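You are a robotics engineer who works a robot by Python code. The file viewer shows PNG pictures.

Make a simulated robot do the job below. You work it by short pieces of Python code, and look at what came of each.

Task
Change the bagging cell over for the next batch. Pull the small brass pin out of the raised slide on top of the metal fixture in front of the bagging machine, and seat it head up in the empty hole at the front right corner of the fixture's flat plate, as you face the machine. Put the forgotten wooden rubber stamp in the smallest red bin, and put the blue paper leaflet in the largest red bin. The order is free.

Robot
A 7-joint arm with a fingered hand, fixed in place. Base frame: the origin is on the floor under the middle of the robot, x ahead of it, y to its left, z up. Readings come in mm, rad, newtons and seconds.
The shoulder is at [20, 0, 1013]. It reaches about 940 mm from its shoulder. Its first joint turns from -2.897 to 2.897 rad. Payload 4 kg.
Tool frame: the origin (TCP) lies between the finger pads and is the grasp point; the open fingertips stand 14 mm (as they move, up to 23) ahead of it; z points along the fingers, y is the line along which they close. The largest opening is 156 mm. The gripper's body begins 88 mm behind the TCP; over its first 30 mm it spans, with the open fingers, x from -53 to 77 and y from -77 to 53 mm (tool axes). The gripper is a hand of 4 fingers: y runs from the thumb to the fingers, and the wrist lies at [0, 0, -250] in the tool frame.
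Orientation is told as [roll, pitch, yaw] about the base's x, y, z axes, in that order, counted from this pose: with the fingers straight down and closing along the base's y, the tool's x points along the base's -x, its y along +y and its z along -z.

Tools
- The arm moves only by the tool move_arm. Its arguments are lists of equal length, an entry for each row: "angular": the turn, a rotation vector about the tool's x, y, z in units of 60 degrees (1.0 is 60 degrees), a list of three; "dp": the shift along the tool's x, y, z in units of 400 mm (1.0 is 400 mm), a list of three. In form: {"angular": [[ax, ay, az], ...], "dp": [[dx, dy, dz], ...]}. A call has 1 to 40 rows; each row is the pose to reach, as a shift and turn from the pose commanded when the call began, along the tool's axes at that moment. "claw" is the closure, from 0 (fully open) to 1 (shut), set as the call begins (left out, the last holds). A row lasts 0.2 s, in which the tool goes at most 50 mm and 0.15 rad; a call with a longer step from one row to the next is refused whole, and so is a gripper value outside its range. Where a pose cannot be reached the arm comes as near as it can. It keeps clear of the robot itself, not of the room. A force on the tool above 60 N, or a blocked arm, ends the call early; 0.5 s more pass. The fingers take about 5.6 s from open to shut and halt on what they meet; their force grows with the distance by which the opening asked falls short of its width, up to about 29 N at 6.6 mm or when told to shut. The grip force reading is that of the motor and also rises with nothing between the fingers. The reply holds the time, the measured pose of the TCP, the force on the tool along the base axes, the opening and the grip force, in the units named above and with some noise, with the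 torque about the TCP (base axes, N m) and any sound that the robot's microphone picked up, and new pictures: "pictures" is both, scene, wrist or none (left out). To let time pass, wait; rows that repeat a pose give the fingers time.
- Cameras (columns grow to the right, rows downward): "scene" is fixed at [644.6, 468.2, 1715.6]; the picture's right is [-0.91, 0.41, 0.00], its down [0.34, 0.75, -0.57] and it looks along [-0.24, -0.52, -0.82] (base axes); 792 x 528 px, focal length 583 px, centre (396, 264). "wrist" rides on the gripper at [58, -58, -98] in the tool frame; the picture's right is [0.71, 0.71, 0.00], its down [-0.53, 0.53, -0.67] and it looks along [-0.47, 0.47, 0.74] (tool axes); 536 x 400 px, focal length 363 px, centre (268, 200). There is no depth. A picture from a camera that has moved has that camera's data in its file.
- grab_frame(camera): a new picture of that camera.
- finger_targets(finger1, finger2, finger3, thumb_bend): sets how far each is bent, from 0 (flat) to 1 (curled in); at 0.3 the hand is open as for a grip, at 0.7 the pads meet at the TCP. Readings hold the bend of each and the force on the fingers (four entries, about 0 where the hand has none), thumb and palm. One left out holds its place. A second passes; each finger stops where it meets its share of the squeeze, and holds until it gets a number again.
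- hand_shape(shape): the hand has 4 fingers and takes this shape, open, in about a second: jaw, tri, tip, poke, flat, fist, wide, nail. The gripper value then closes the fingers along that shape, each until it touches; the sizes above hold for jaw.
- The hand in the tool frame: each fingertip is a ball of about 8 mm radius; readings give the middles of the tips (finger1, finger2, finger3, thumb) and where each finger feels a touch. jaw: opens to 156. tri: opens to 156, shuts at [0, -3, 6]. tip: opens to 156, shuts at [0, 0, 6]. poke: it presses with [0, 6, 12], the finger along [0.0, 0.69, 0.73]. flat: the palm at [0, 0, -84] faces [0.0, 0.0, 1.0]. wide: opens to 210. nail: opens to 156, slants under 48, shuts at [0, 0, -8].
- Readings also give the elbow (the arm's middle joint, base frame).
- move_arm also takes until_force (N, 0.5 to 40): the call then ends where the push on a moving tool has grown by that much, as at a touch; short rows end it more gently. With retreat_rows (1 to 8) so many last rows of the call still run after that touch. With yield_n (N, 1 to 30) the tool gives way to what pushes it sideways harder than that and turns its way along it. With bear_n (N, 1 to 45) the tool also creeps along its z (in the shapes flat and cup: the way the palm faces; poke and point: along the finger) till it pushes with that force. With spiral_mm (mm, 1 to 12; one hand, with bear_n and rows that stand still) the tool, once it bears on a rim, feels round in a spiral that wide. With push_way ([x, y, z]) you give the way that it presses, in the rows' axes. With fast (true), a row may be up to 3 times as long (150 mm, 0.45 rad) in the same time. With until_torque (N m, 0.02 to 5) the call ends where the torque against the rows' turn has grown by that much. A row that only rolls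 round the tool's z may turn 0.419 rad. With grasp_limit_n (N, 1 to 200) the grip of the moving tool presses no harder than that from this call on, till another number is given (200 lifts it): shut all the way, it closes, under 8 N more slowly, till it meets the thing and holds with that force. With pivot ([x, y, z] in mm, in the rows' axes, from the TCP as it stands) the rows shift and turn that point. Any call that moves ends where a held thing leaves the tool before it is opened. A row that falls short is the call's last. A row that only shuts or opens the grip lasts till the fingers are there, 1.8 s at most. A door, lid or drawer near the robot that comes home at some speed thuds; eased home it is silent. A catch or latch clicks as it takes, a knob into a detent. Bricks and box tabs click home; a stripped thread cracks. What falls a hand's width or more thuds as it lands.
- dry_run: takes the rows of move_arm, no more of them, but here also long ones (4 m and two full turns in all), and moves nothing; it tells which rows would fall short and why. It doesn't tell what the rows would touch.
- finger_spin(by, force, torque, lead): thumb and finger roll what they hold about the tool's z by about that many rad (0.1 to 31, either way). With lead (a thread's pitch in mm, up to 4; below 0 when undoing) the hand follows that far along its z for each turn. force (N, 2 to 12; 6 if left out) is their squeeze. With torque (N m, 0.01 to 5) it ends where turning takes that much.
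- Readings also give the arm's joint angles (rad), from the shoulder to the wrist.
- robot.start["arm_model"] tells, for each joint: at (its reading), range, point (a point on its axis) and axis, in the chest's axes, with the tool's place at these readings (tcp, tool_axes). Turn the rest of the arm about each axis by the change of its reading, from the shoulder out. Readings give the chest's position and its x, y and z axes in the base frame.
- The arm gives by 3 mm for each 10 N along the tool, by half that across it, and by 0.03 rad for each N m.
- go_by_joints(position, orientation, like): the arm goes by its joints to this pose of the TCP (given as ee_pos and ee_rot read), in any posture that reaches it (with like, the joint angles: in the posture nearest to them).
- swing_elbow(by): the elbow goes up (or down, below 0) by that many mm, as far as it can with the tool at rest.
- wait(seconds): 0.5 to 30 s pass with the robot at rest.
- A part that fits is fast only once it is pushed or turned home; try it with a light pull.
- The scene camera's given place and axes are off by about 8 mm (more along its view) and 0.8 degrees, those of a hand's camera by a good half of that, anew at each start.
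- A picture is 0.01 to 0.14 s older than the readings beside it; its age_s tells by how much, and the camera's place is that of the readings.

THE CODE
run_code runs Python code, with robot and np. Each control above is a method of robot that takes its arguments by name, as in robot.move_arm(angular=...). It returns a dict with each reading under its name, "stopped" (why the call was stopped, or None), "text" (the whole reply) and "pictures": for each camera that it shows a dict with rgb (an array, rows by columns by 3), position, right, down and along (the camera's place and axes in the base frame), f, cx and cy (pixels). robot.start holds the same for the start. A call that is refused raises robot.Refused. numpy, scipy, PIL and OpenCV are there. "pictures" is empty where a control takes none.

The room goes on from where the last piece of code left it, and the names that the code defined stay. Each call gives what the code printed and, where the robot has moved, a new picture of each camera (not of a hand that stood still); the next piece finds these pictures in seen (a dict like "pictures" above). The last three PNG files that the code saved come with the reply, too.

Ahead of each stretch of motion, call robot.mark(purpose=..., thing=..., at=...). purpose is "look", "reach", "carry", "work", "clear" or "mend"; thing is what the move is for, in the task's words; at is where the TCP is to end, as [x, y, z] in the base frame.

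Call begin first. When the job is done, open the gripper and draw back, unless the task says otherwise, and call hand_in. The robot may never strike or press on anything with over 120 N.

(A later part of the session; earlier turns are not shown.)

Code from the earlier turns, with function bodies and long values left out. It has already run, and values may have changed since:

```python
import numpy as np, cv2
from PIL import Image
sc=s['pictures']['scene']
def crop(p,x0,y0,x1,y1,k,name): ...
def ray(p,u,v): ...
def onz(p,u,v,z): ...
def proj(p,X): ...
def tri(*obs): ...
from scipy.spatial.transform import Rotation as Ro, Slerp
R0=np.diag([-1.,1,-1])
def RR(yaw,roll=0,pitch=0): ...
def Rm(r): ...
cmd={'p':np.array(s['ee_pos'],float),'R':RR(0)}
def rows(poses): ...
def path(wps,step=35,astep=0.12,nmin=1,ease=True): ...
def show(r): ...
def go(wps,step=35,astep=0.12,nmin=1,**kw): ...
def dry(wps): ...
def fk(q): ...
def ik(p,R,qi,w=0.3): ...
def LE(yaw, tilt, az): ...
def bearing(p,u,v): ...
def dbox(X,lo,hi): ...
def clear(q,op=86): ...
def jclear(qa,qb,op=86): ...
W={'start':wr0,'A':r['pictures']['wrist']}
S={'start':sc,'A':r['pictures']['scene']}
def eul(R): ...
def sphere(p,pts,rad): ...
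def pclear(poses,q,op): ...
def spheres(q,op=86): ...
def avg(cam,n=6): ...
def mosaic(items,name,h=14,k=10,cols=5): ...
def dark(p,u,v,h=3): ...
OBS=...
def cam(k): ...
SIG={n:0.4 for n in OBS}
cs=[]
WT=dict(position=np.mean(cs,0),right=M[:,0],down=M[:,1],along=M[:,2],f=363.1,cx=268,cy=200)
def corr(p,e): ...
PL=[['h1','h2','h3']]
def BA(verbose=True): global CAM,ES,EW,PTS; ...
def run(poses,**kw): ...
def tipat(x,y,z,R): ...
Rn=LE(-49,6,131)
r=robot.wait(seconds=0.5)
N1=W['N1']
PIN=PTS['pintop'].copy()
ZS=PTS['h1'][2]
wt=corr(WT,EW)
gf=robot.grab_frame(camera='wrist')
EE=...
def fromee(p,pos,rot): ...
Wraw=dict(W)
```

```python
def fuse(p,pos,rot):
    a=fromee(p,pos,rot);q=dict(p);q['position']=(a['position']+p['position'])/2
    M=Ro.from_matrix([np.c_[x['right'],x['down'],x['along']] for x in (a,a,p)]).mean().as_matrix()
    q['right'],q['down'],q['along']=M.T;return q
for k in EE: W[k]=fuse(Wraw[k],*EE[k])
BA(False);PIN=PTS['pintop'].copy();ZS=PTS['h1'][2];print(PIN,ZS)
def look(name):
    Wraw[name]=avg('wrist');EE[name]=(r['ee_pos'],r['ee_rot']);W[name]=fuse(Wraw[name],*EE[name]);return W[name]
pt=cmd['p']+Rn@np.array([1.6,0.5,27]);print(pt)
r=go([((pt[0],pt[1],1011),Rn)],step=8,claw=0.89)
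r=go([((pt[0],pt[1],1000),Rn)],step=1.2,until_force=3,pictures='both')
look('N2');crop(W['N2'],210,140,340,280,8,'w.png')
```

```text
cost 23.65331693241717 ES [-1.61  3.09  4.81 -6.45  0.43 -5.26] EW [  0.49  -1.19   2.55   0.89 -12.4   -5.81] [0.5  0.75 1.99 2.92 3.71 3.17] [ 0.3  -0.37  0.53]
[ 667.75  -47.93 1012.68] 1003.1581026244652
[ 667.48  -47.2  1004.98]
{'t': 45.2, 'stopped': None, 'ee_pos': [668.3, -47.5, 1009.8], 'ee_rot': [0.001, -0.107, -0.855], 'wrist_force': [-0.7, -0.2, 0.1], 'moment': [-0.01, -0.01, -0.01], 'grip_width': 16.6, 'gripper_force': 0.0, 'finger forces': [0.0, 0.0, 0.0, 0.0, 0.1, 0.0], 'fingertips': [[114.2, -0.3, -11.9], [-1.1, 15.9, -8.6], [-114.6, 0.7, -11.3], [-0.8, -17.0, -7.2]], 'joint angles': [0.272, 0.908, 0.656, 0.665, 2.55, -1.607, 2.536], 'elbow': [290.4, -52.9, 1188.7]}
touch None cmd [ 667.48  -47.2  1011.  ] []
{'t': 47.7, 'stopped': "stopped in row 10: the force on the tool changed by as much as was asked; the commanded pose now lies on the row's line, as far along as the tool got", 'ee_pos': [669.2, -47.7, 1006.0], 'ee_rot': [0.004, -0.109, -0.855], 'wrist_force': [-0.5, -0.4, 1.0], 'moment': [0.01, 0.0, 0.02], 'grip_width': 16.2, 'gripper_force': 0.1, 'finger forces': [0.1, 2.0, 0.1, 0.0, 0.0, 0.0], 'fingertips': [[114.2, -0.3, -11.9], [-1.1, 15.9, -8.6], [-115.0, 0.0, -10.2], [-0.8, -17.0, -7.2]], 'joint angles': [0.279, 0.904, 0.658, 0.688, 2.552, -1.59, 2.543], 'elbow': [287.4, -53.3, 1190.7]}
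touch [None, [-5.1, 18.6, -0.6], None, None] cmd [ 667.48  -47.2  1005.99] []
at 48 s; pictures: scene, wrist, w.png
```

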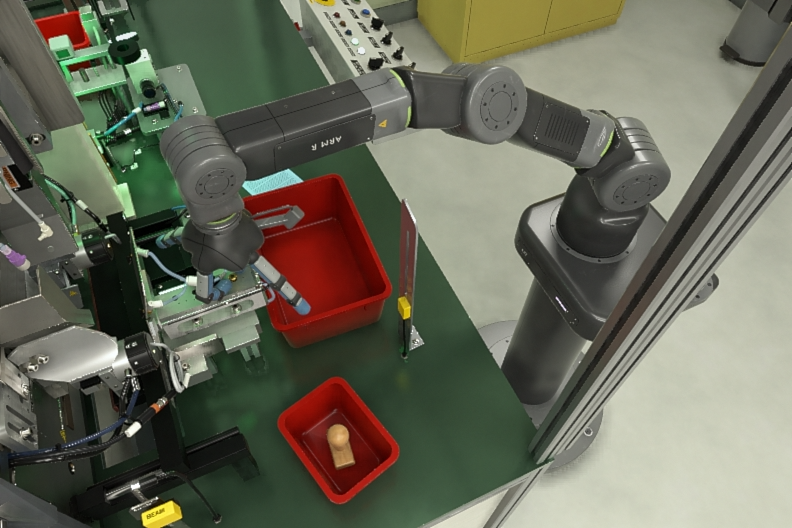

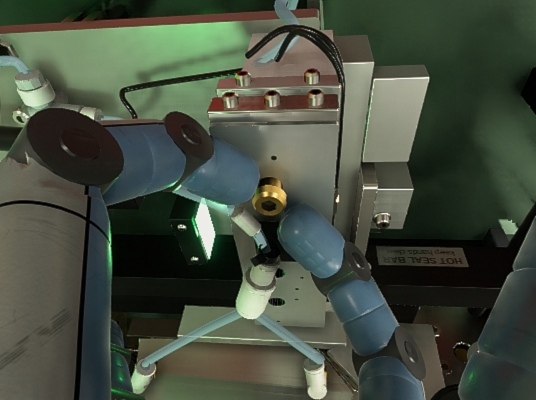

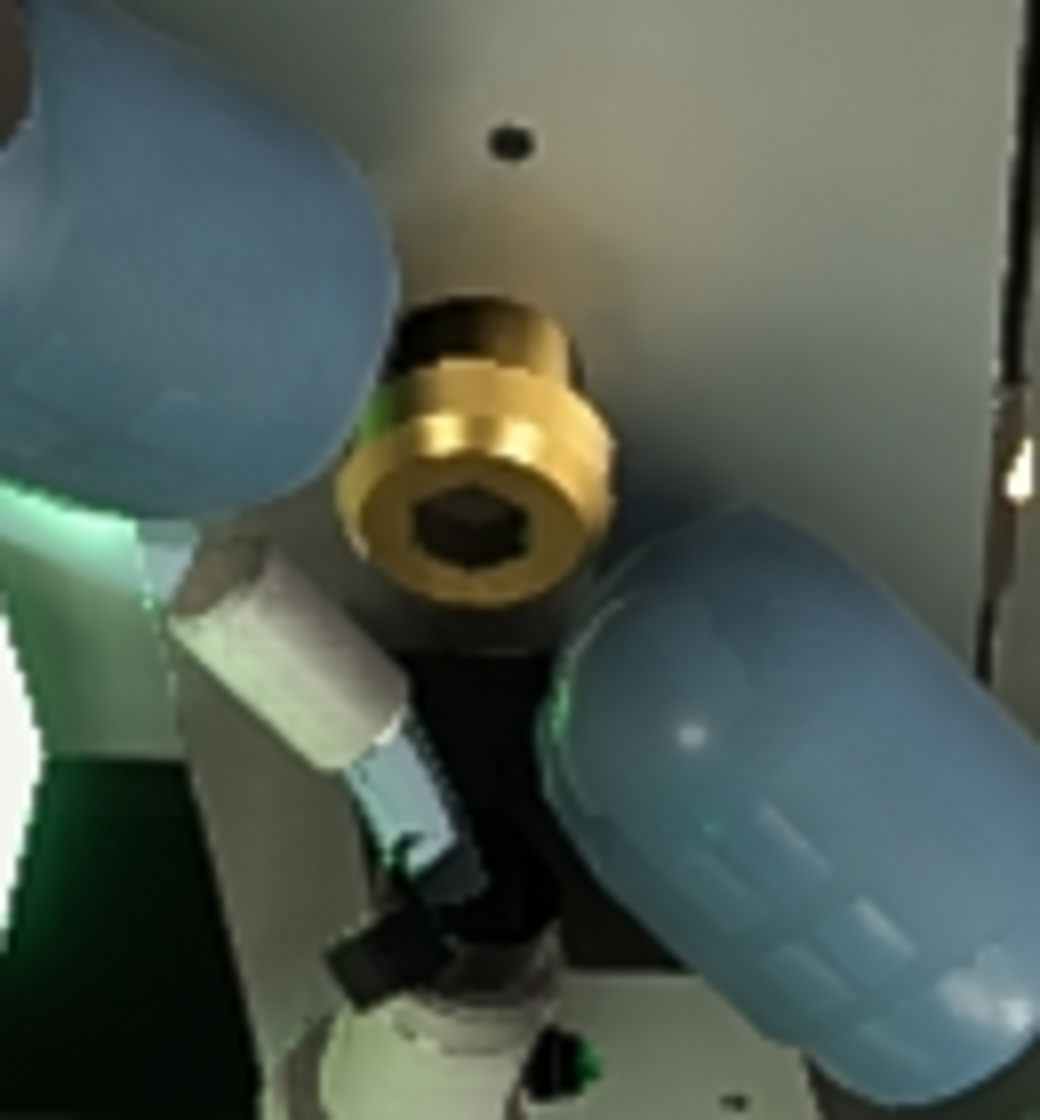

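```python
N2=W['N2'];print(r['text'])
OBS['h1']['N2']=dark(N2,274,158);OBS['pintop']['N2']=(210+470/8,140+526/8)
BA(False);PIN=PTS['pintop'].copy();ZS=PTS['h1'][2];print(PIN,ZS)
print('pad',[onz(CAM['N1'],190+u/6,100+477/6,ZS) for u in (475,708)], onz(CAM['N2'],210+480/8,140+652/8,ZS))
wt=corr(WT,EW)
def intool(k,X):
    c=CAM[k];M=np.c_[c['right'],c['down'],c['along']];wt=corr(WT,EW)
    return wt['position']+np.c_[wt['right'],wt['down'],wt['along']]@(M.T@(X-c['position']))
print('pin in tool',intool('N2',PIN))
def overlay(k,x0,y0,x1,y1,kk,curves,name,img=None):
    c=CAM[k] if isinstance(k,str) else k
    im=np.array(Image.fromarray(c['rgb'] if img is None else img).crop((x0,y0,x1,y1)).resize(((x1-x0)*kk,(y1-y0)*kk),Image.BICUBIC))
    for cv in curves: cv2.polylines(im,[((np.array([proj(c,X) for X in cv])-[x0,y0])*kk).round().astype(np.int32)],False,(255,0,255),1)
    Image.fromarray(im).save(name)
def circ(c,rad): return [np.array(c)+[rad*np.cos(a),rad*np.sin(a),0] for a in np.linspace(0,6.2832,50)]
overlay('N2',240,165,300,225,16,[circ(PIN,4.2),circ(PIN-[0,0,1.3],5.25),circ(PIN-[0,0,5],5.25),circ([*PIN[:2],ZS],4)],'w.png')
print('fit',tri((CAM['sc'],149,253.5),(CAM['P2'],177,273),(CAM['N1'],161,318),(CAM['N2'],146,361)))
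for suv in ((176,276.5),(166,269),(157,259)):
    print([(onz(CAM['sc'],*suv,z).round(),proj(CAM['N2'],onz(CAM['sc'],*suv,z)).round()) for z in (1020,1028,1036)])
crop(seen['scene'],130,200,260,310,8,'s.png')
```

```text
t: 47.7
ee_pos: [669.2, -47.7, 1006.0]
ee_rot: [0.004, -0.109, -0.855]
wrist_force: [-0.5, -0.4, 1.0]
moment: [0.01, 0.0, 0.02]
grip_width: 16.2
gripper_force: 0.1
shape: nail
bend: [0.0, 0.72, 0.03, 0.6]
finger forces: [0.1, 2.0, 0.1, 0.0, 0.0, 0.0]
fingertips: [[114.2, -0.3, -11.9], [-1.1, 15.9, -8.6], [-115.0, 0.0, -10.2], [-0.8, -17.0, -7.2]]
touch: [-, [-5.1, 18.6, -0.6], -, -]
joint angles: [0.279, 0.904, 0.658, 0.688, 2.552, -1.59, 2.543]
elbow: [287.4, -53.3, 1190.7]
joints allow a turn about the tool's z of: [0.524, -5.585]
chest position: [-0.3, 0.5, 1012.4]
chest axes: [[1.0, 0.0, 0.0], [0.0, 1.0, 0.0], [0.0, 0.0, 1.0]]
stopped in row 10: the force on the tool changed by as much as was asked; the commanded pose now lies on the row's line, as far along as the tool got
cost 24.587087355163447 ES [-1.7   2.9   4.53 -6.56  0.71 -5.6 ] EW [  0.41  -1.25   2.39   0.48 -11.82  -5.48] [0.47 0.74 1.84 2.86 3.44 3.11] [ 0.34 -0.35  0.54]
[ 667.66  -47.79 1012.79] 1003.3024482653516
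pad [array([ 686.99,  -52.13, 1003.3 ]), array([ 686.92,  -35.21, 1003.3 ])] [ 686.84  -49.45 1003.3 ]
pin in tool [ 0.22 -0.83 -7.88]
fit (array([ 765.93, -117.27, 1032.74]), [1.5, 1.2, 0.9, 1.7])
[(array([ 741.,  -74., 1020.]), array([223., 322.])), (array([ 740.,  -68., 1028.]), array([233., 339.])), (array([ 739.,  -62., 1036.]), array([244., 357.]))]
[(array([ 751.,  -93., 1020.]), array([190., 330.])), (array([ 750.,  -86., 1028.]), array([198., 346.])), (array([ 749.,  -80., 1036.]), array([208., 363.]))]
[(array([ 759., -116., 1020.]), array([151., 335.])), (array([ 758., -109., 1028.]), array([158., 350.])), (array([ 757., -102., 1036.]), array([166., 366.]))]
at 48 s; pictures: w.png, s.png
```

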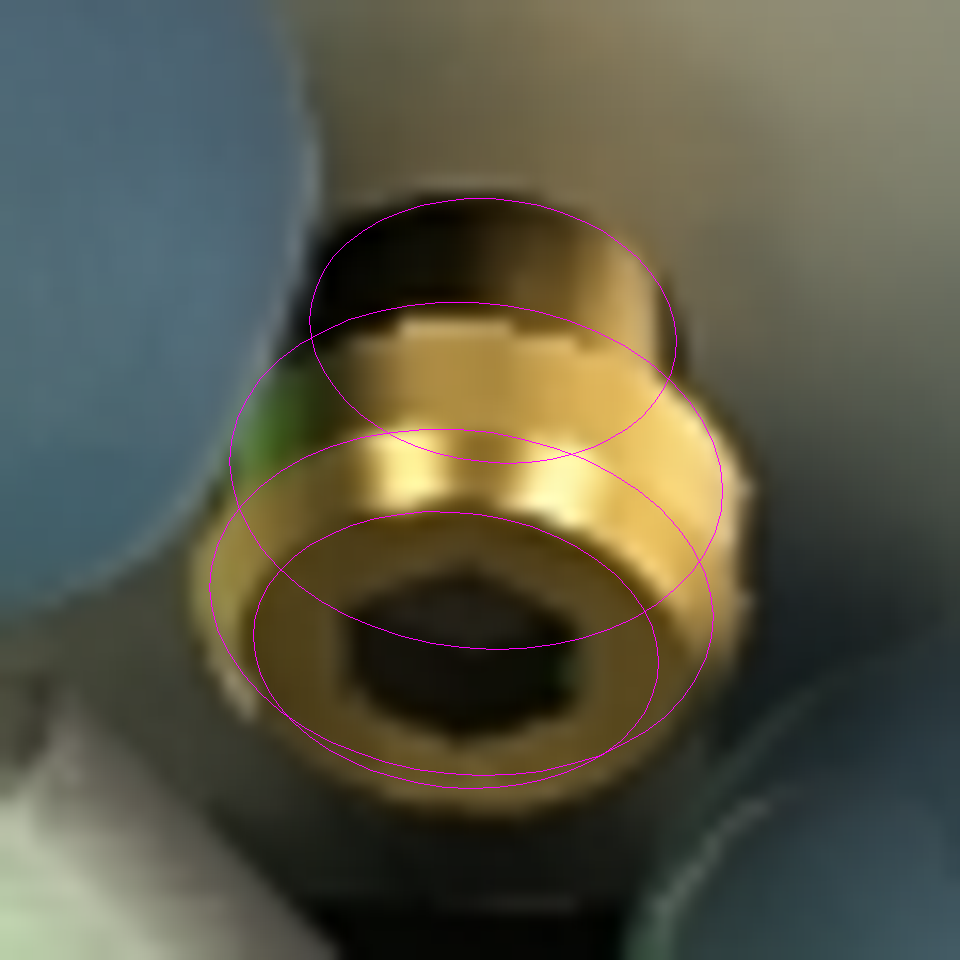

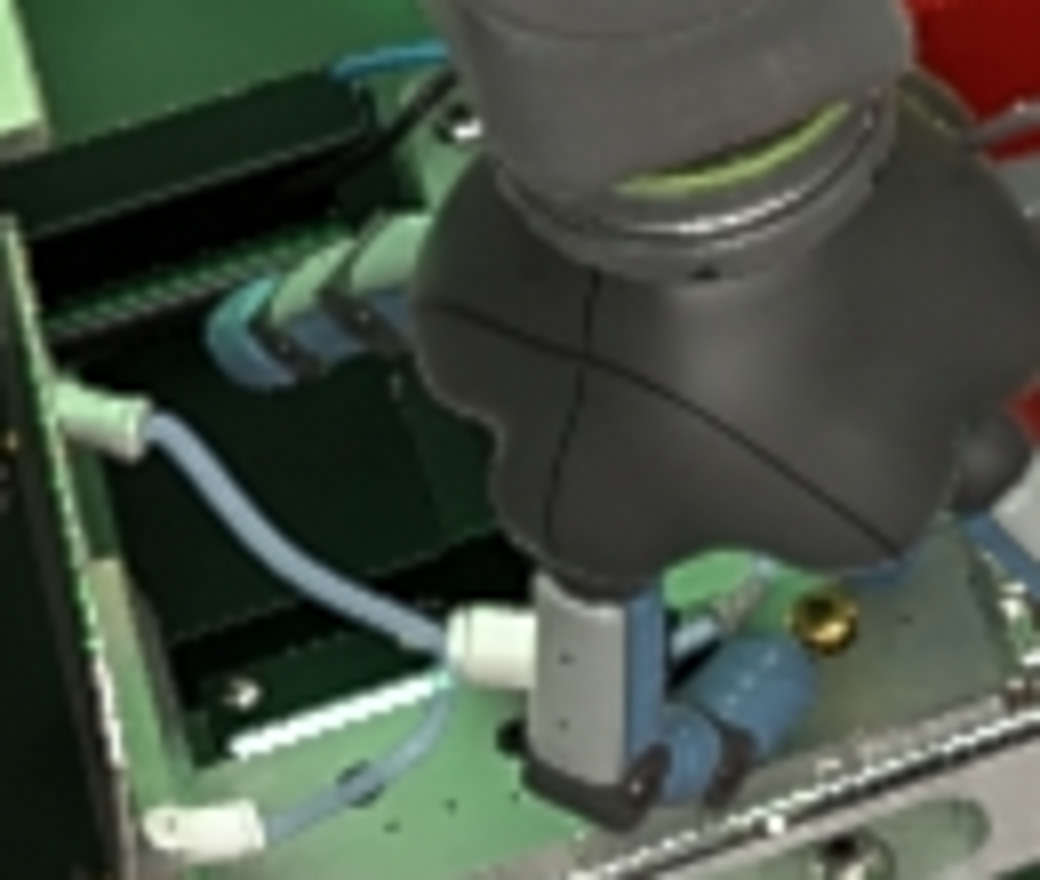

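```python
pn=cmd['p']+Rn@np.array([1.1,-1.7,0]);pn[2]=cmd['p'][2]+0.8
Rn=LE(-43,5.5,137)
ps=[(pn,Rn)]+[(pn-[0,0,d],Rn) for d in np.arange(0.9,8,0.9)]
r=run(ps,until_force=3.5,pictures='wrist')
look('N3');crop(W['N3'],210,140,340,280,8,'w.png')
```

```text
{'t': 49.8, 'stopped': "stopped in row 8: the force on the tool changed by as much as was asked; the commanded pose now lies on the row's line, as far along as the tool got", 'ee_pos': [665.5, -48.9, 1002.3], 'ee_rot': [-0.001, -0.097, -0.747], 'wrist_force': [-0.1, 0.0, 1.2], 'moment': [0.01, 0.03, -0.01], 'grip_width': 17.9, 'gripper_force': 0.0, 'finger forces': [0.0, 0.5, 0.0, 0.0, 0.2, 0.0], 'fingertips': [[114.2, -0.3, -11.9], [-1.1, 15.9, -8.6], [-115.0, 0.0, -10.2], [0.0, -16.9, -8.2]], 'joint angles': [0.302, 0.895, 0.681, 0.717, 2.552, -1.58, 2.442], 'elbow': [287.6, -60.0, 1195.4]}
touch [None, [5.1, 10.7, -0.1], None, None] cmd [ 665.48  -47.49 1002.29] []
at 50 s; pictures: scene, wrist, w.png
```

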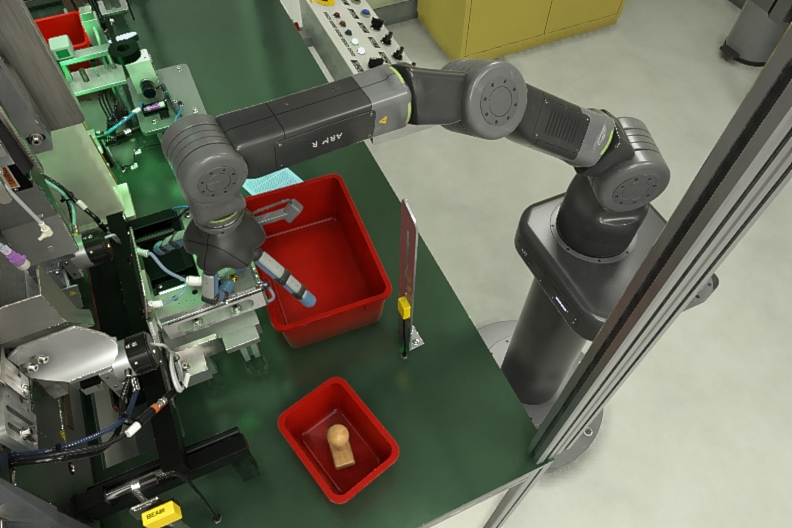

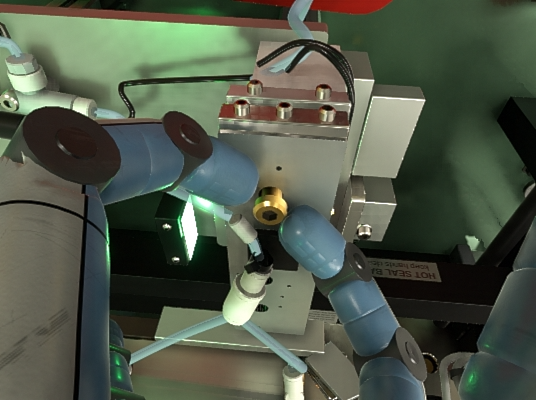

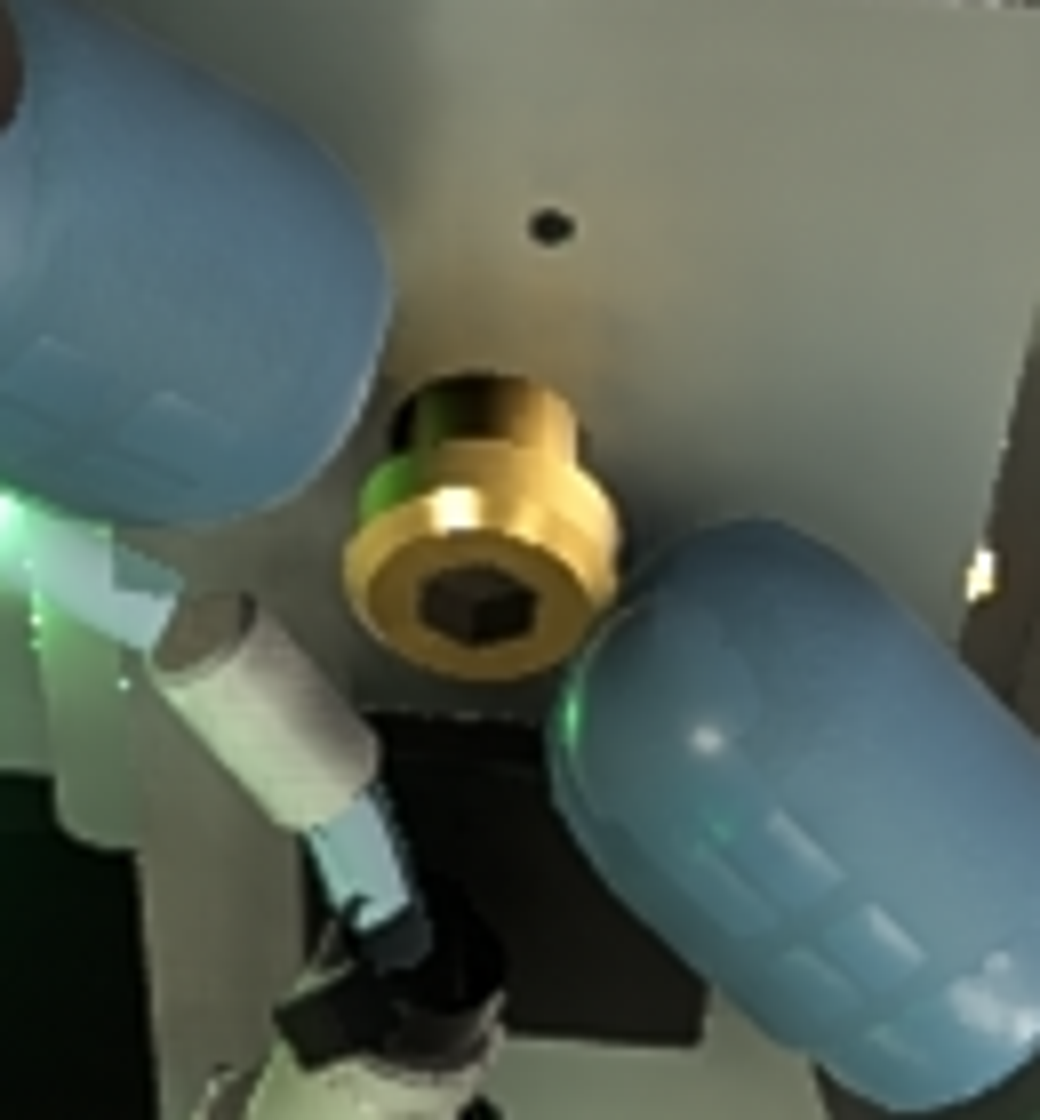

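```python
wt=corr(WT,EW);X=onz(wt,269.7,215.5,-9.5);print(X)
sh=Rn@np.array([np.clip(X[0]+0.5,-1.5,1.5),np.clip(X[1]*0.8,-1.5,1.5),0]);sh[2]=0
pc=cmd['p']+sh
robot.mark(purpose='reach',thing='small brass pin',at=pc.tolist())
r=run([(pc,Rn)]*8,claw=1.0,grasp_limit_n=5,bear_n=3,pictures='wrist')
look('G2');crop(W['G2'],210,140,340,280,8,'w.png')
```

```text
[-1.51  1.51 -9.5 ]
{'t': 51.9, 'stopped': None, 'ee_pos': [666.0, -48.1, 1002.9], 'ee_rot': [0.0, -0.1, -0.749], 'wrist_force': [-0.3, 0.1, 3.2], 'moment': [0.03, 0.04, 0.01], 'grip_width': 9.0, 'gripper_force': 4.9, 'finger forces': [0.1, 6.5, 0.0, 0.0, 5.6, 0.1], 'fingertips': [[96.0, 0.1, 2.4], [-0.1, 11.3, -9.1], [-95.3, 0.5, 3.0], [-0.2, -11.5, -8.9]], 'joint angles': [0.297, 0.904, 0.679, 0.705, 2.55, -1.581, 2.438], 'elbow': [288.2, -60.0, 1192.7]}
touch [None, [0.2, 6.4, -6.4], None, [0.0, -5.8, -6.8]] cmd [ 666.   -48.1 1002.9] []
at 52 s; pictures: scene, wrist, w.png
```

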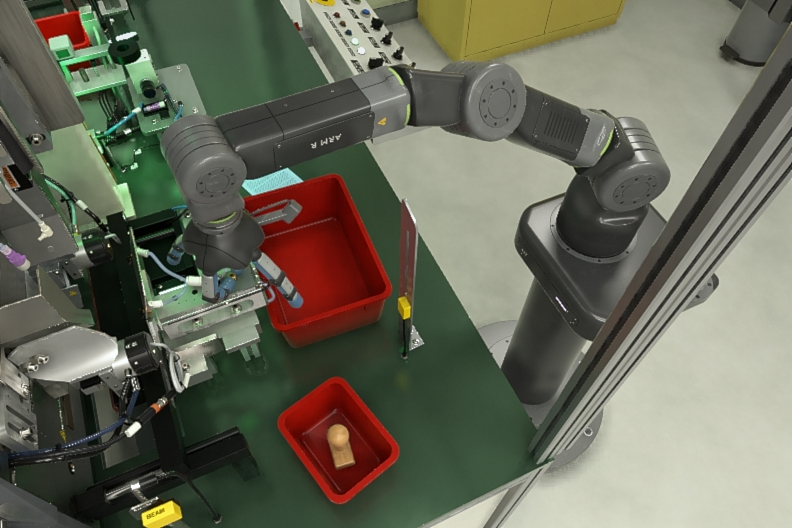

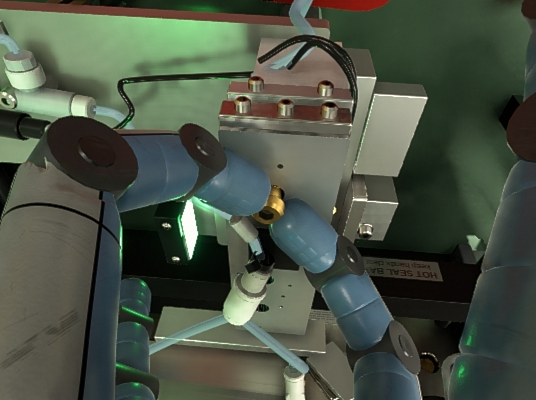

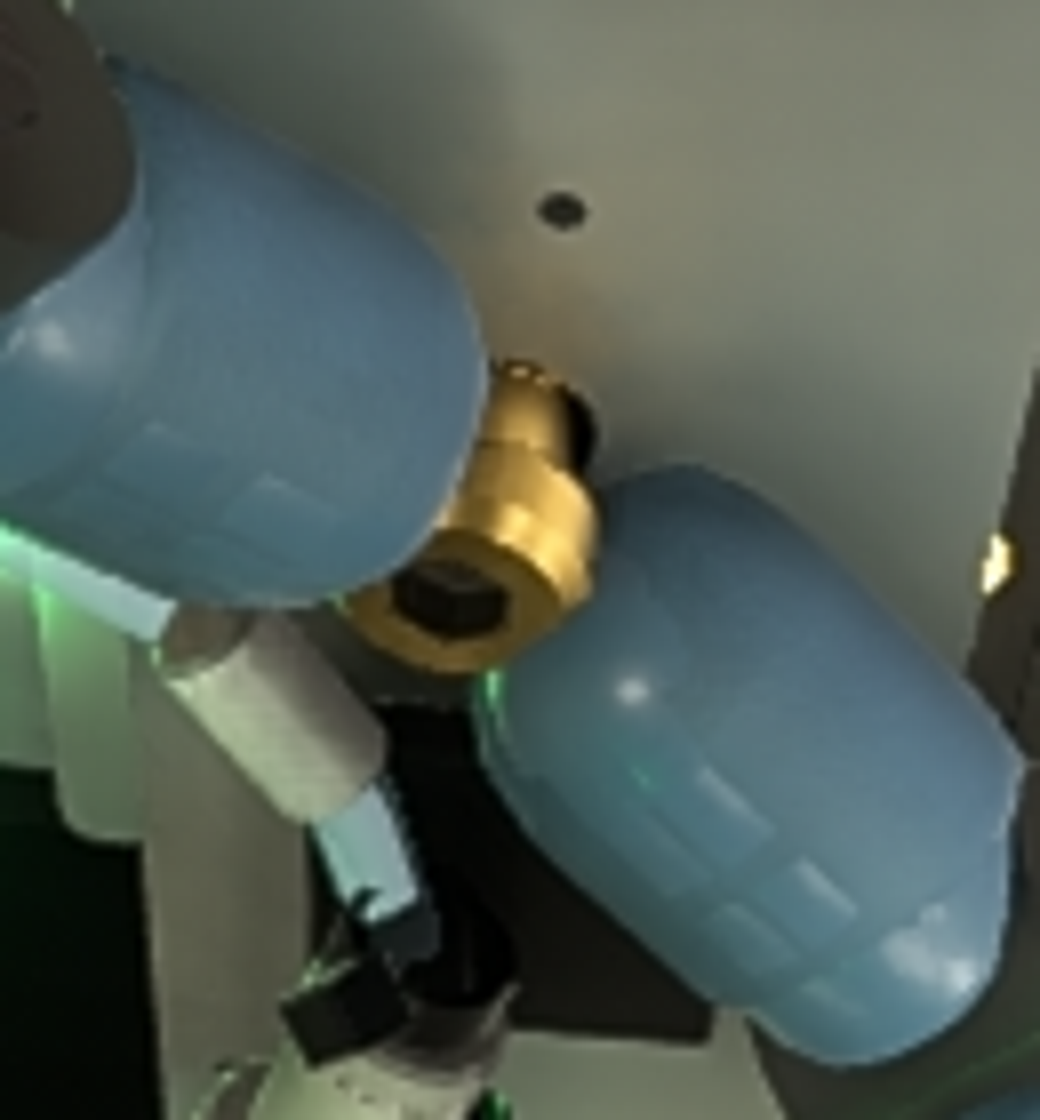

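```python
robot.mark(purpose='work',thing='small brass pin',at=(cmd['p']+[0,0,27]).tolist())
p=cmd['p'].copy()
r=run([(p+[0,0,d],Rn) for d in (1.5,3.5,6,9,13,18,23,27)],until_force=10,pictures='both')
look('U1');crop(W['U1'],210,110,340,250,8,'w.png')
S['U1']=avg('scene');crop(S['U1'],200,240,270,300,14,'s.png')
```

```text
{'t': 54.0, 'stopped': None, 'ee_pos': [667.8, -48.2, 1028.1], 'ee_rot': [0.0, -0.097, -0.749], 'wrist_force': [0.0, 1.0, -0.4], 'moment': [-0.01, -0.02, 0.03], 'grip_width': 8.5, 'gripper_force': 3.0, 'finger forces': [0.0, 2.9, 0.0, 0.1, 2.9, 0.0], 'fingertips': [[102.9, 0.4, -1.8], [0.3, 12.8, -8.0], [-102.4, 0.0, -2.7], [-0.4, -11.8, -8.5]], 'joint angles': [0.257, 0.925, 0.674, 0.579, 2.538, -1.669, 2.407], 'elbow': [291.3, -47.3, 1186.5]}
touch [None, [-0.8, 6.6, -7.7], None, [-0.3, -6.5, -7.5]] cmd [ 666.   -48.1 1029.9] []
at 54 s; pictures: scene, wrist, w.png, s.png
```

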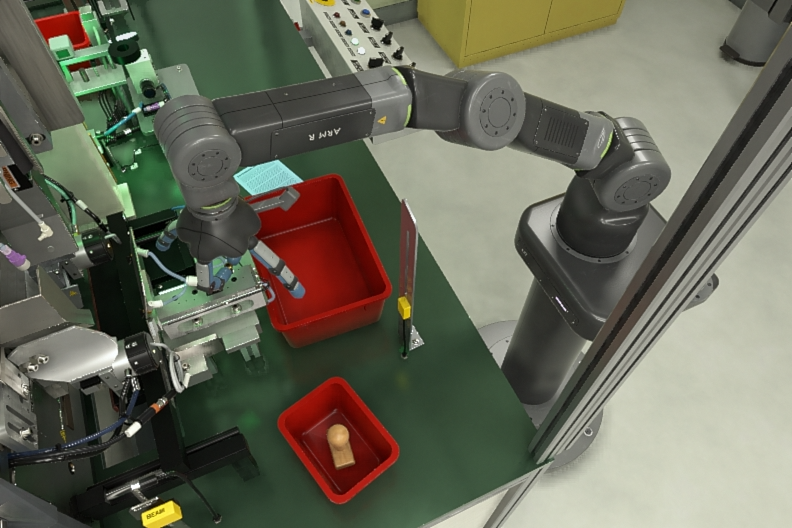

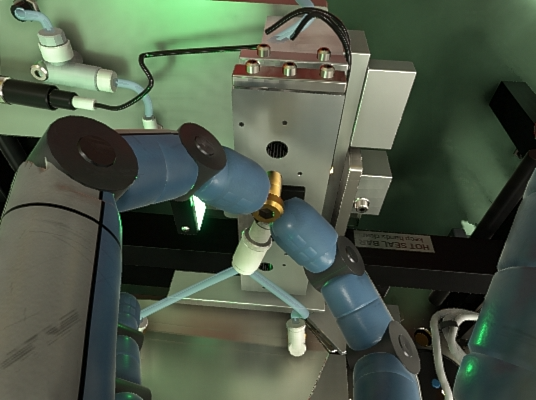

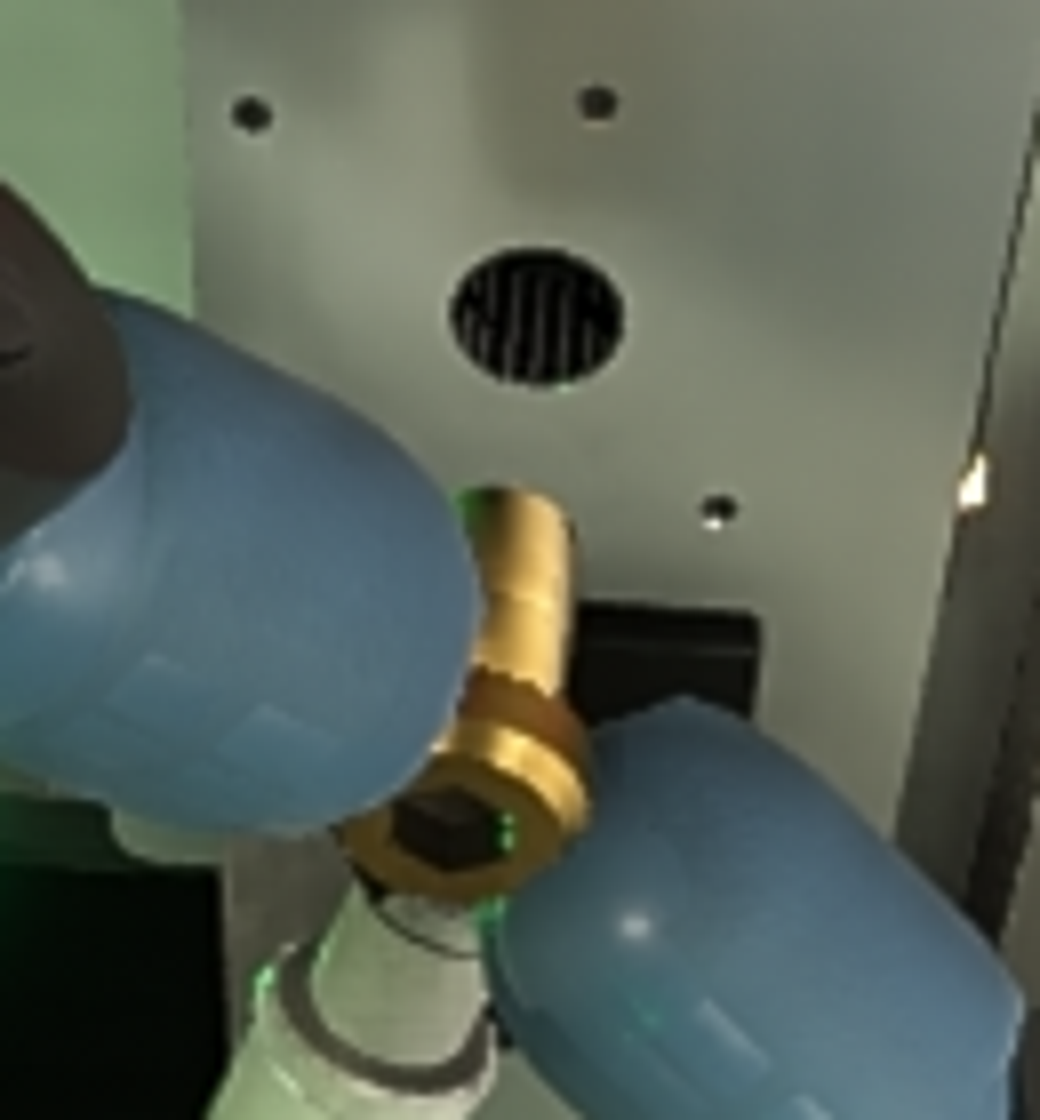

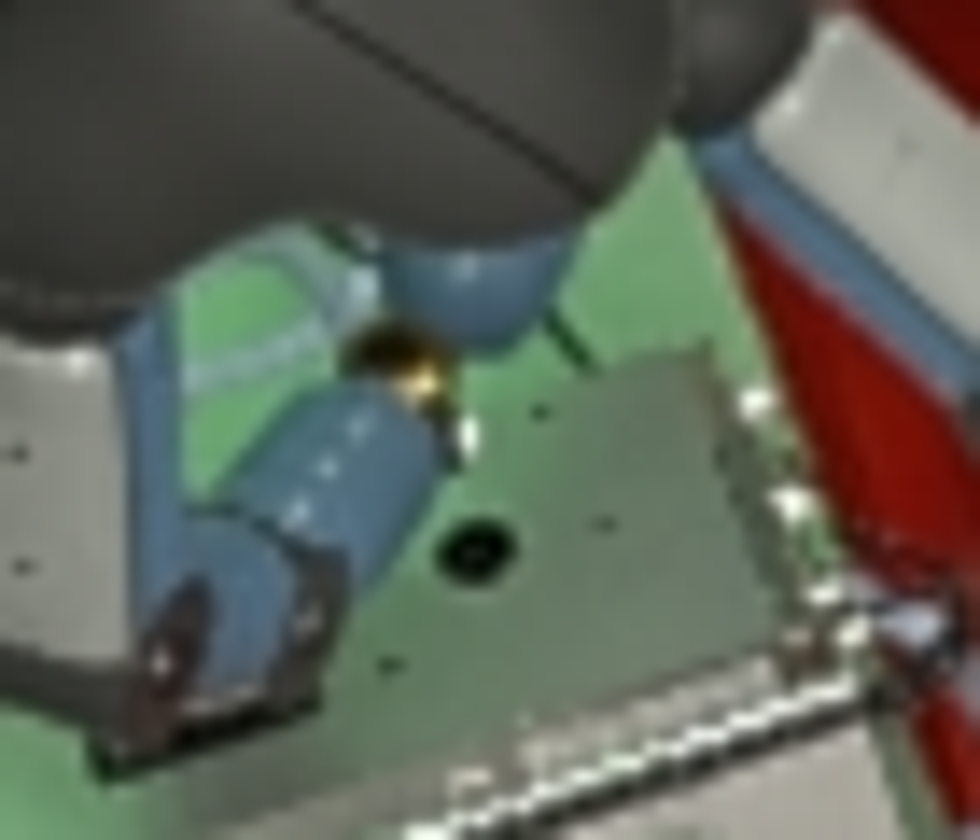

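```python
U1=W['U1']
OBS['h1']['U1']=dark(U1,284.7,122.8);OBS['h2']['U1']=dark(U1,241.5,124.3);OBS['h3']['U1']=dark(U1,299.7,173.7)
OBS['hole0']={'U1':(210+538/8,110+317/8),'sc':dark(S['U1'],234,279.3,4)}
PL[0].append('hole0');BA(False);print(PTS['hole0'],PTS['pintop'])
top,e1=tri((CAM['U1'],210+452/8,110+828/8),(CAM['sc'],200+398/14,240+352/14));tip,e2=tri((CAM['U1'],210+499/8,110+543/8),(CAM['sc'],200+448/14,240+445/14))
print(top,e1,tip,e2,intool('U1',top),intool('U1',tip))
huv=dark(sc,226.2,204.3,4);H=onz(CAM['sc'],*huv,945);print(H)
Rh=LE(-22,11,158)
robot.mark(purpose='carry',thing='small brass pin',at=[H[0],H[1],946])
ps=path([((648,-105,1036),LE(-38,8,142)),((637,-205,1015),LE(-26,10,154)),((H[0],H[1],980),Rh)],step=24)
print(pclear(ps,np.array(r['joint angles']),20))
r=run(ps,pictures='both')
look('H1');S['H1']=avg('scene');crop(W['H1'],190,80,360,260,6,'w.png');crop(S['H1'],185,160,265,235,13,'s.png')
```

```text
cost 24.744506492495887 ES [-1.7   2.96  4.53 -6.53  0.65 -5.58] EW [  0.42  -1.25   2.46   0.51 -11.89  -5.54] [0.47 0.73 1.72 2.83 3.4  3.1 ] [ 0.33 -0.35  0.54]
[ 667.92  -47.98 1003.26] [ 667.72  -47.79 1012.75]
[ 667.62  -49.31 1037.85] [0.0, 0.0] [ 666.52  -48.61 1021.49] [0.0, 0.0] [-1.55  0.1  -9.5 ] [ 1.33 -0.13  6.66]
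[ 640.01 -246.25  945.  ]
(array([285.02,  67.87,  53.85]), np.float64(0.00019333463952606427), array([ 0.71,  0.86,  0.75,  0.89,  2.55, -1.36,  1.81]))
{'t': 56.9, 'stopped': None, 'ee_pos': [641.7, -244.9, 977.1], 'ee_rot': [0.004, -0.196, -0.385], 'wrist_force': [-0.1, -0.2, -0.1], 'moment': [-0.02, 0.0, 0.0], 'grip_width': 8.5, 'gripper_force': 3.3, 'finger forces': [0.0, 3.0, 0.1, 0.1, 2.9, 0.0], 'fingertips': [[102.9, 0.4, -1.8], [0.3, 12.8, -8.0], [-102.4, 0.0, -2.7], [-0.4, -11.8, -8.5]], 'joint angles': [0.735, 0.887, 0.813, 0.897, 2.498, -1.361, 1.831], 'elbow': [233.6, -162.2, 1197.0]}
touch [None, [-0.7, 5.8, -8.3], None, [-0.8, -5.5, -7.6]] cmd [ 640.01 -246.25  980.  ] []
at 57 s; pictures: scene, wrist, w.png, s.png
```

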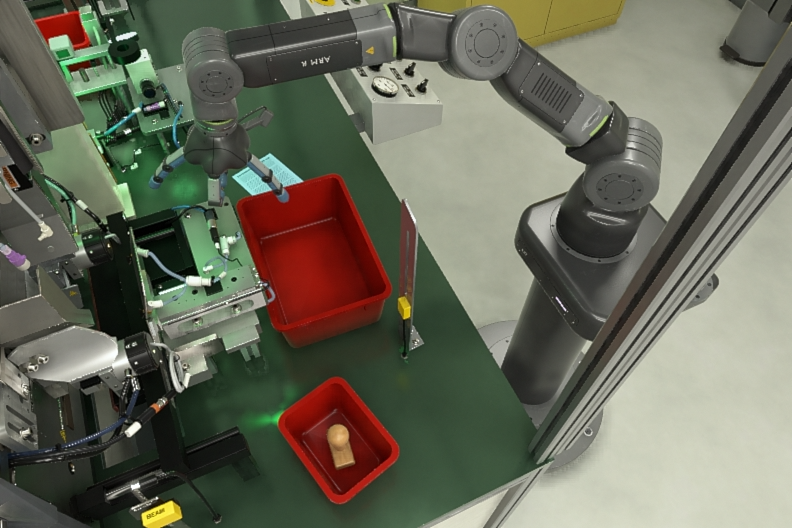

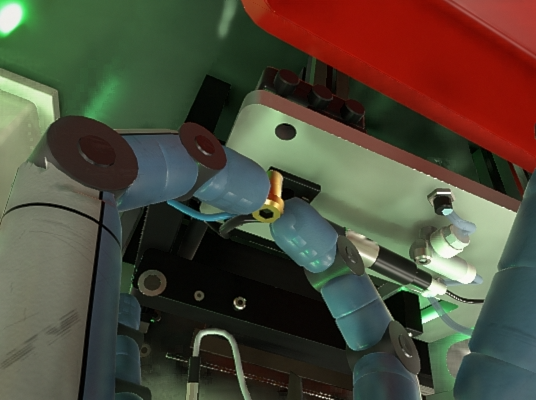

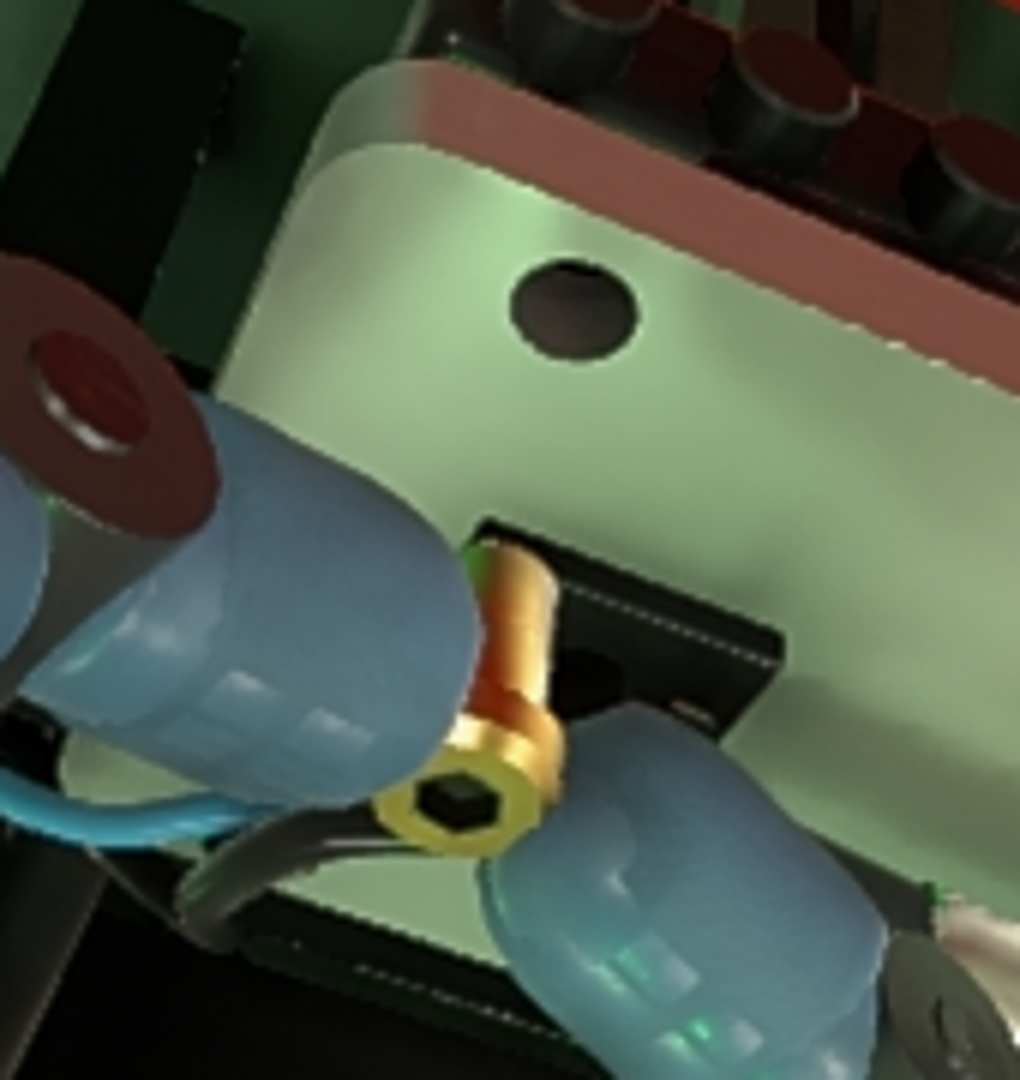

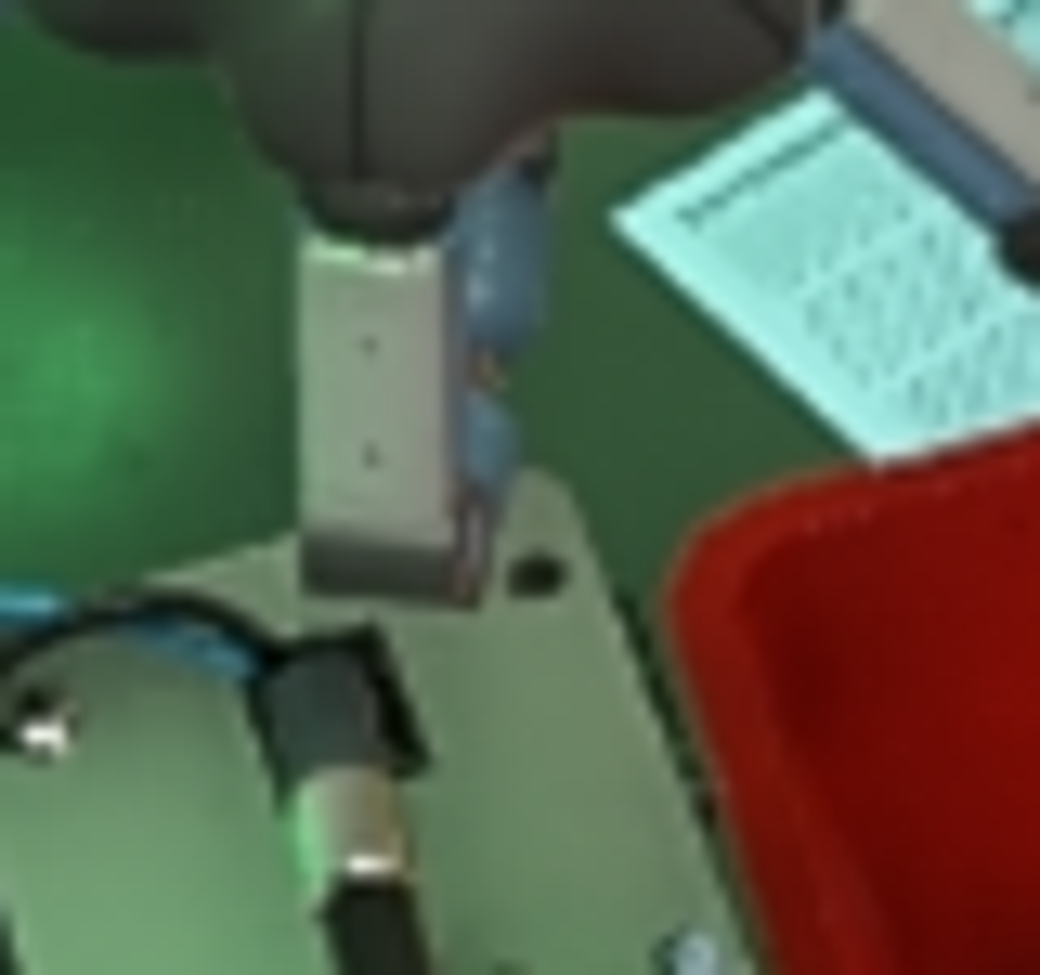

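```python
H1=W['H1']
OBS['hole']={'H1':(190+574.5/6,80+310/6),'sc':dark(S['H1'],226.3,204.3,3)}
OBS['vscrew']['H1']=(421.5,254)
OBS['blk']={'H1':(190+783/6,80+661/6),'P2':(92/5,203/5),'P1':(113/5,384/5),'sc':(185+428/13,160+772/13)};SIG['blk']=2
OBS['blk']['H1']=(190+784/6,80+633/6)
BA();H=PTS['hole']
TIP=intool('U1',tri((CAM['U1'],210+499/8,110+543/8),(CAM['sc'],200+448/14,240+445/14))[0]);TOP=intool('U1',tri((CAM['U1'],210+452/8,110+828/8),(CAM['sc'],200+398/14,240+352/14))[0])
print('tip',TIP,'top',TOP,'axis world',Rh@(TOP-TIP),'hole-tip world',Rh@(intool('H1',H)-TIP))
c=CAM['H1'];print('hole dia',np.linalg.norm(onz(c,190+511/6,131,H[2])-onz(c,190+638/6,132,H[2])),np.linalg.norm(onz(CAM['U1'],210+450/8,149.6,ZS)-onz(CAM['U1'],210+626/8,149.6,ZS)))
print('rim',tri((c,243,8),(CAM['sc'],237,202.5)))
wt=corr(WT,EW);wt['rgb']=H1['rgb']
def pcirc(top,ax,d,rad):
    a=np.cross(ax,[0,1,0]);a/=np.linalg.norm(a);b=np.cross(ax,a)
    return [top+ax*d+rad*(a*np.cos(t)+b*np.sin(t)) for t in np.linspace(0,6.2832,50)]
axp=(TIP-TOP)/np.linalg.norm(TIP-TOP)
overlay(wt,240,160,300,230,15,[pcirc(TOP,axp,0,4.6),pcirc(TOP,axp,4.5,5.6),pcirc(TOP,axp,np.linalg.norm(TIP-TOP),3.4)],'w.png')
```

```text
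cost 28.58068779536255 ES [-3.46  2.47  6.81 -7.42  2.53 -3.39] EW [  0.61  -1.42   2.19   0.16 -13.92  -1.53] [0.47 0.72 1.72 2.82 3.34 2.51] [ 0.4  -0.18  0.56]
knob [415.07 134.87 861.18] [1.69 0.84 2.67] [0.6, 0.4, 0.0]
grom [451.26  76.63 799.87] [1.9  1.35 3.25] [0.7, 0.7, 0.2, 0.7]
grom2 [807.12 200.36 803.15] [2.28 1.89 3.  ] [0.6, 0.4, 0.6]
scr1 [422.25  39.12 807.62] [1.66 1.47 2.84] [0.1, 0.1]
scr2 [422.26  60.1  804.43] [1.59 1.22 2.73] [0.3, 0.2, 0.2]
foot [409.52  68.48 801.94] [1.56 1.19 2.92] [0.2, 0.1, 0.3]
h1 [ 654.65  -45.72 1003.61] [1.15 0.31 1.34] [0.2, 0.1, 0.3, 0.4, 0.3, 0.3, 0.1]
h2 [ 656.62  -61.87 1003.61] [1.15 0.36 1.35] [0.1, 0.3, 0.0, 0.1, 0.1]
h3 [ 679.03  -37.85 1003.61] [1.2  0.34 1.34] [0.2, 0.1, 0.4, 0.4, 0.1]
sq2 [ 708.88  -34.85 1006.81] [1.37 0.48 1.47] [0.3, 0.7]
pintop [ 667.14  -47.76 1013.08] [1.24 0.32 1.37] [0.4, 0.1, 0.3, 0.3, 0.4, 0.3]
fit_a [ 675.76  -60.01 1009.15] [2.29 0.86 2.6 ] [1.0, 0.7, 0.7]
fit_b [ 683.33  -54.09 1011.26] [2.31 0.8  2.47] [0.9, 0.6, 0.7]
y_a [ 697.43  -50.28 1012.62] [2.94 1.34 2.97] [0.1, 0.3]
y_b [ 728.08  -60.65 1020.23] [4.34 2.19 3.88] [0.3, 0.6]
nut [ 639.02 -167.81  948.44] [2.74 3.43 5.13] [0.5, 1.5]
vscrew [ 662.32 -163.97  963.2 ] [1.13 0.72 1.43] [1.3, 0.7, 1.6, 2.4]
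cab [ 652.83 -113.41  960.29] [2.21 1.89 3.83] [0.5, 1.1, 0.1]
pscrew [ 705.55 -246.32  948.29] [2.17 3.41 3.31] [0.1, 0.3]
hole0 [ 667.35  -47.94 1003.61] [1.18 0.35 1.34] [0.0, 0.0]
hole [ 639.6  -244.44  945.99] [1.26 0.51 1.49] [0.0, 0.1]
blk [ 660.78 -217.51  945.79] [1.2  0.86 1.5 ] [0.3, 0.2, 0.4, 0.4]
tip [ 1.65 -0.5   6.28] top [-1.22 -0.29 -9.82] axis world [-0.15  0.29 16.36] hole-tip world [ -1.71   1.33 -24.92]
hole dia 8.499824096547785 8.756219071732458
rim (array([ 620.62, -277.24,  906.73]), [0.1, 0.1])
at 57 s; pictures: w.png
```

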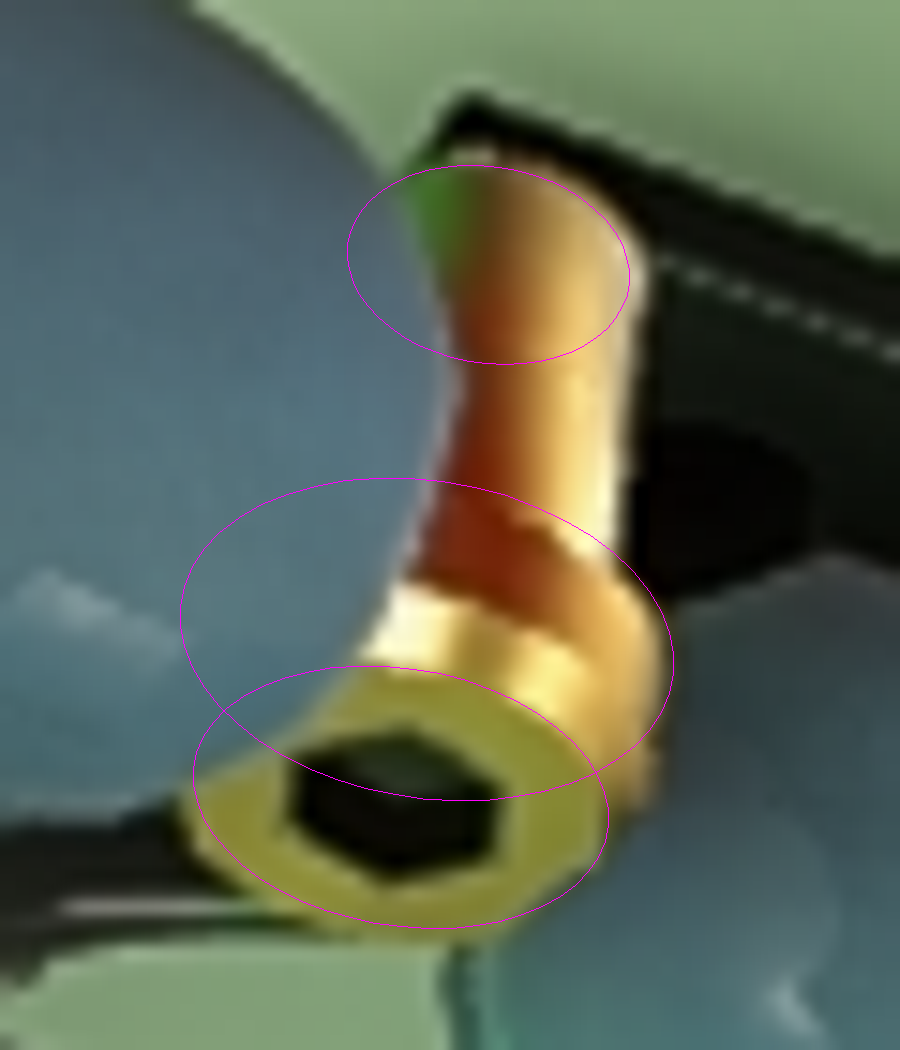

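```python
d=Rh@(intool('H1',H)-TIP)
p=cmd['p'].copy()
r=run([(p+[d[0]*0.6,d[1]*0.6,-6],Rh),(p+[d[0],d[1],-14],Rh),(p+[d[0],d[1],-19],Rh),(p+d+[0,0,3],Rh)],pictures='both')
look('H2');S['H2']=avg('scene');crop(W['H2'],235,135,315,230,11,'w.png');crop(S['H2'],205,180,245,220,24,'s.png')
```

```text
{'t': 58.1, 'stopped': None, 'ee_pos': [639.5, -243.6, 956.9], 'ee_rot': [0.004, -0.196, -0.385], 'wrist_force': [0.3, -0.1, -0.3], 'moment': [0.01, -0.01, 0.0], 'grip_width': 8.5, 'gripper_force': 2.5, 'finger forces': [0.0, 3.1, 0.0, 0.0, 2.9, 0.0], 'fingertips': [[102.9, 0.4, -1.8], [0.3, 12.8, -8.0], [-102.4, 0.0, -2.7], [-0.4, -11.8, -8.5]], 'joint angles': [0.756, 0.883, 0.81, 0.967, 2.494, -1.304, 1.85], 'elbow': [234.1, -164.7, 1200.6]}
touch [None, [-0.6, 6.7, -7.7], None, [-1.2, -5.7, -8.0]] cmd [ 638.3  -244.92  958.08] []
at 58 s; pictures: scene, wrist, w.png, s.png
```

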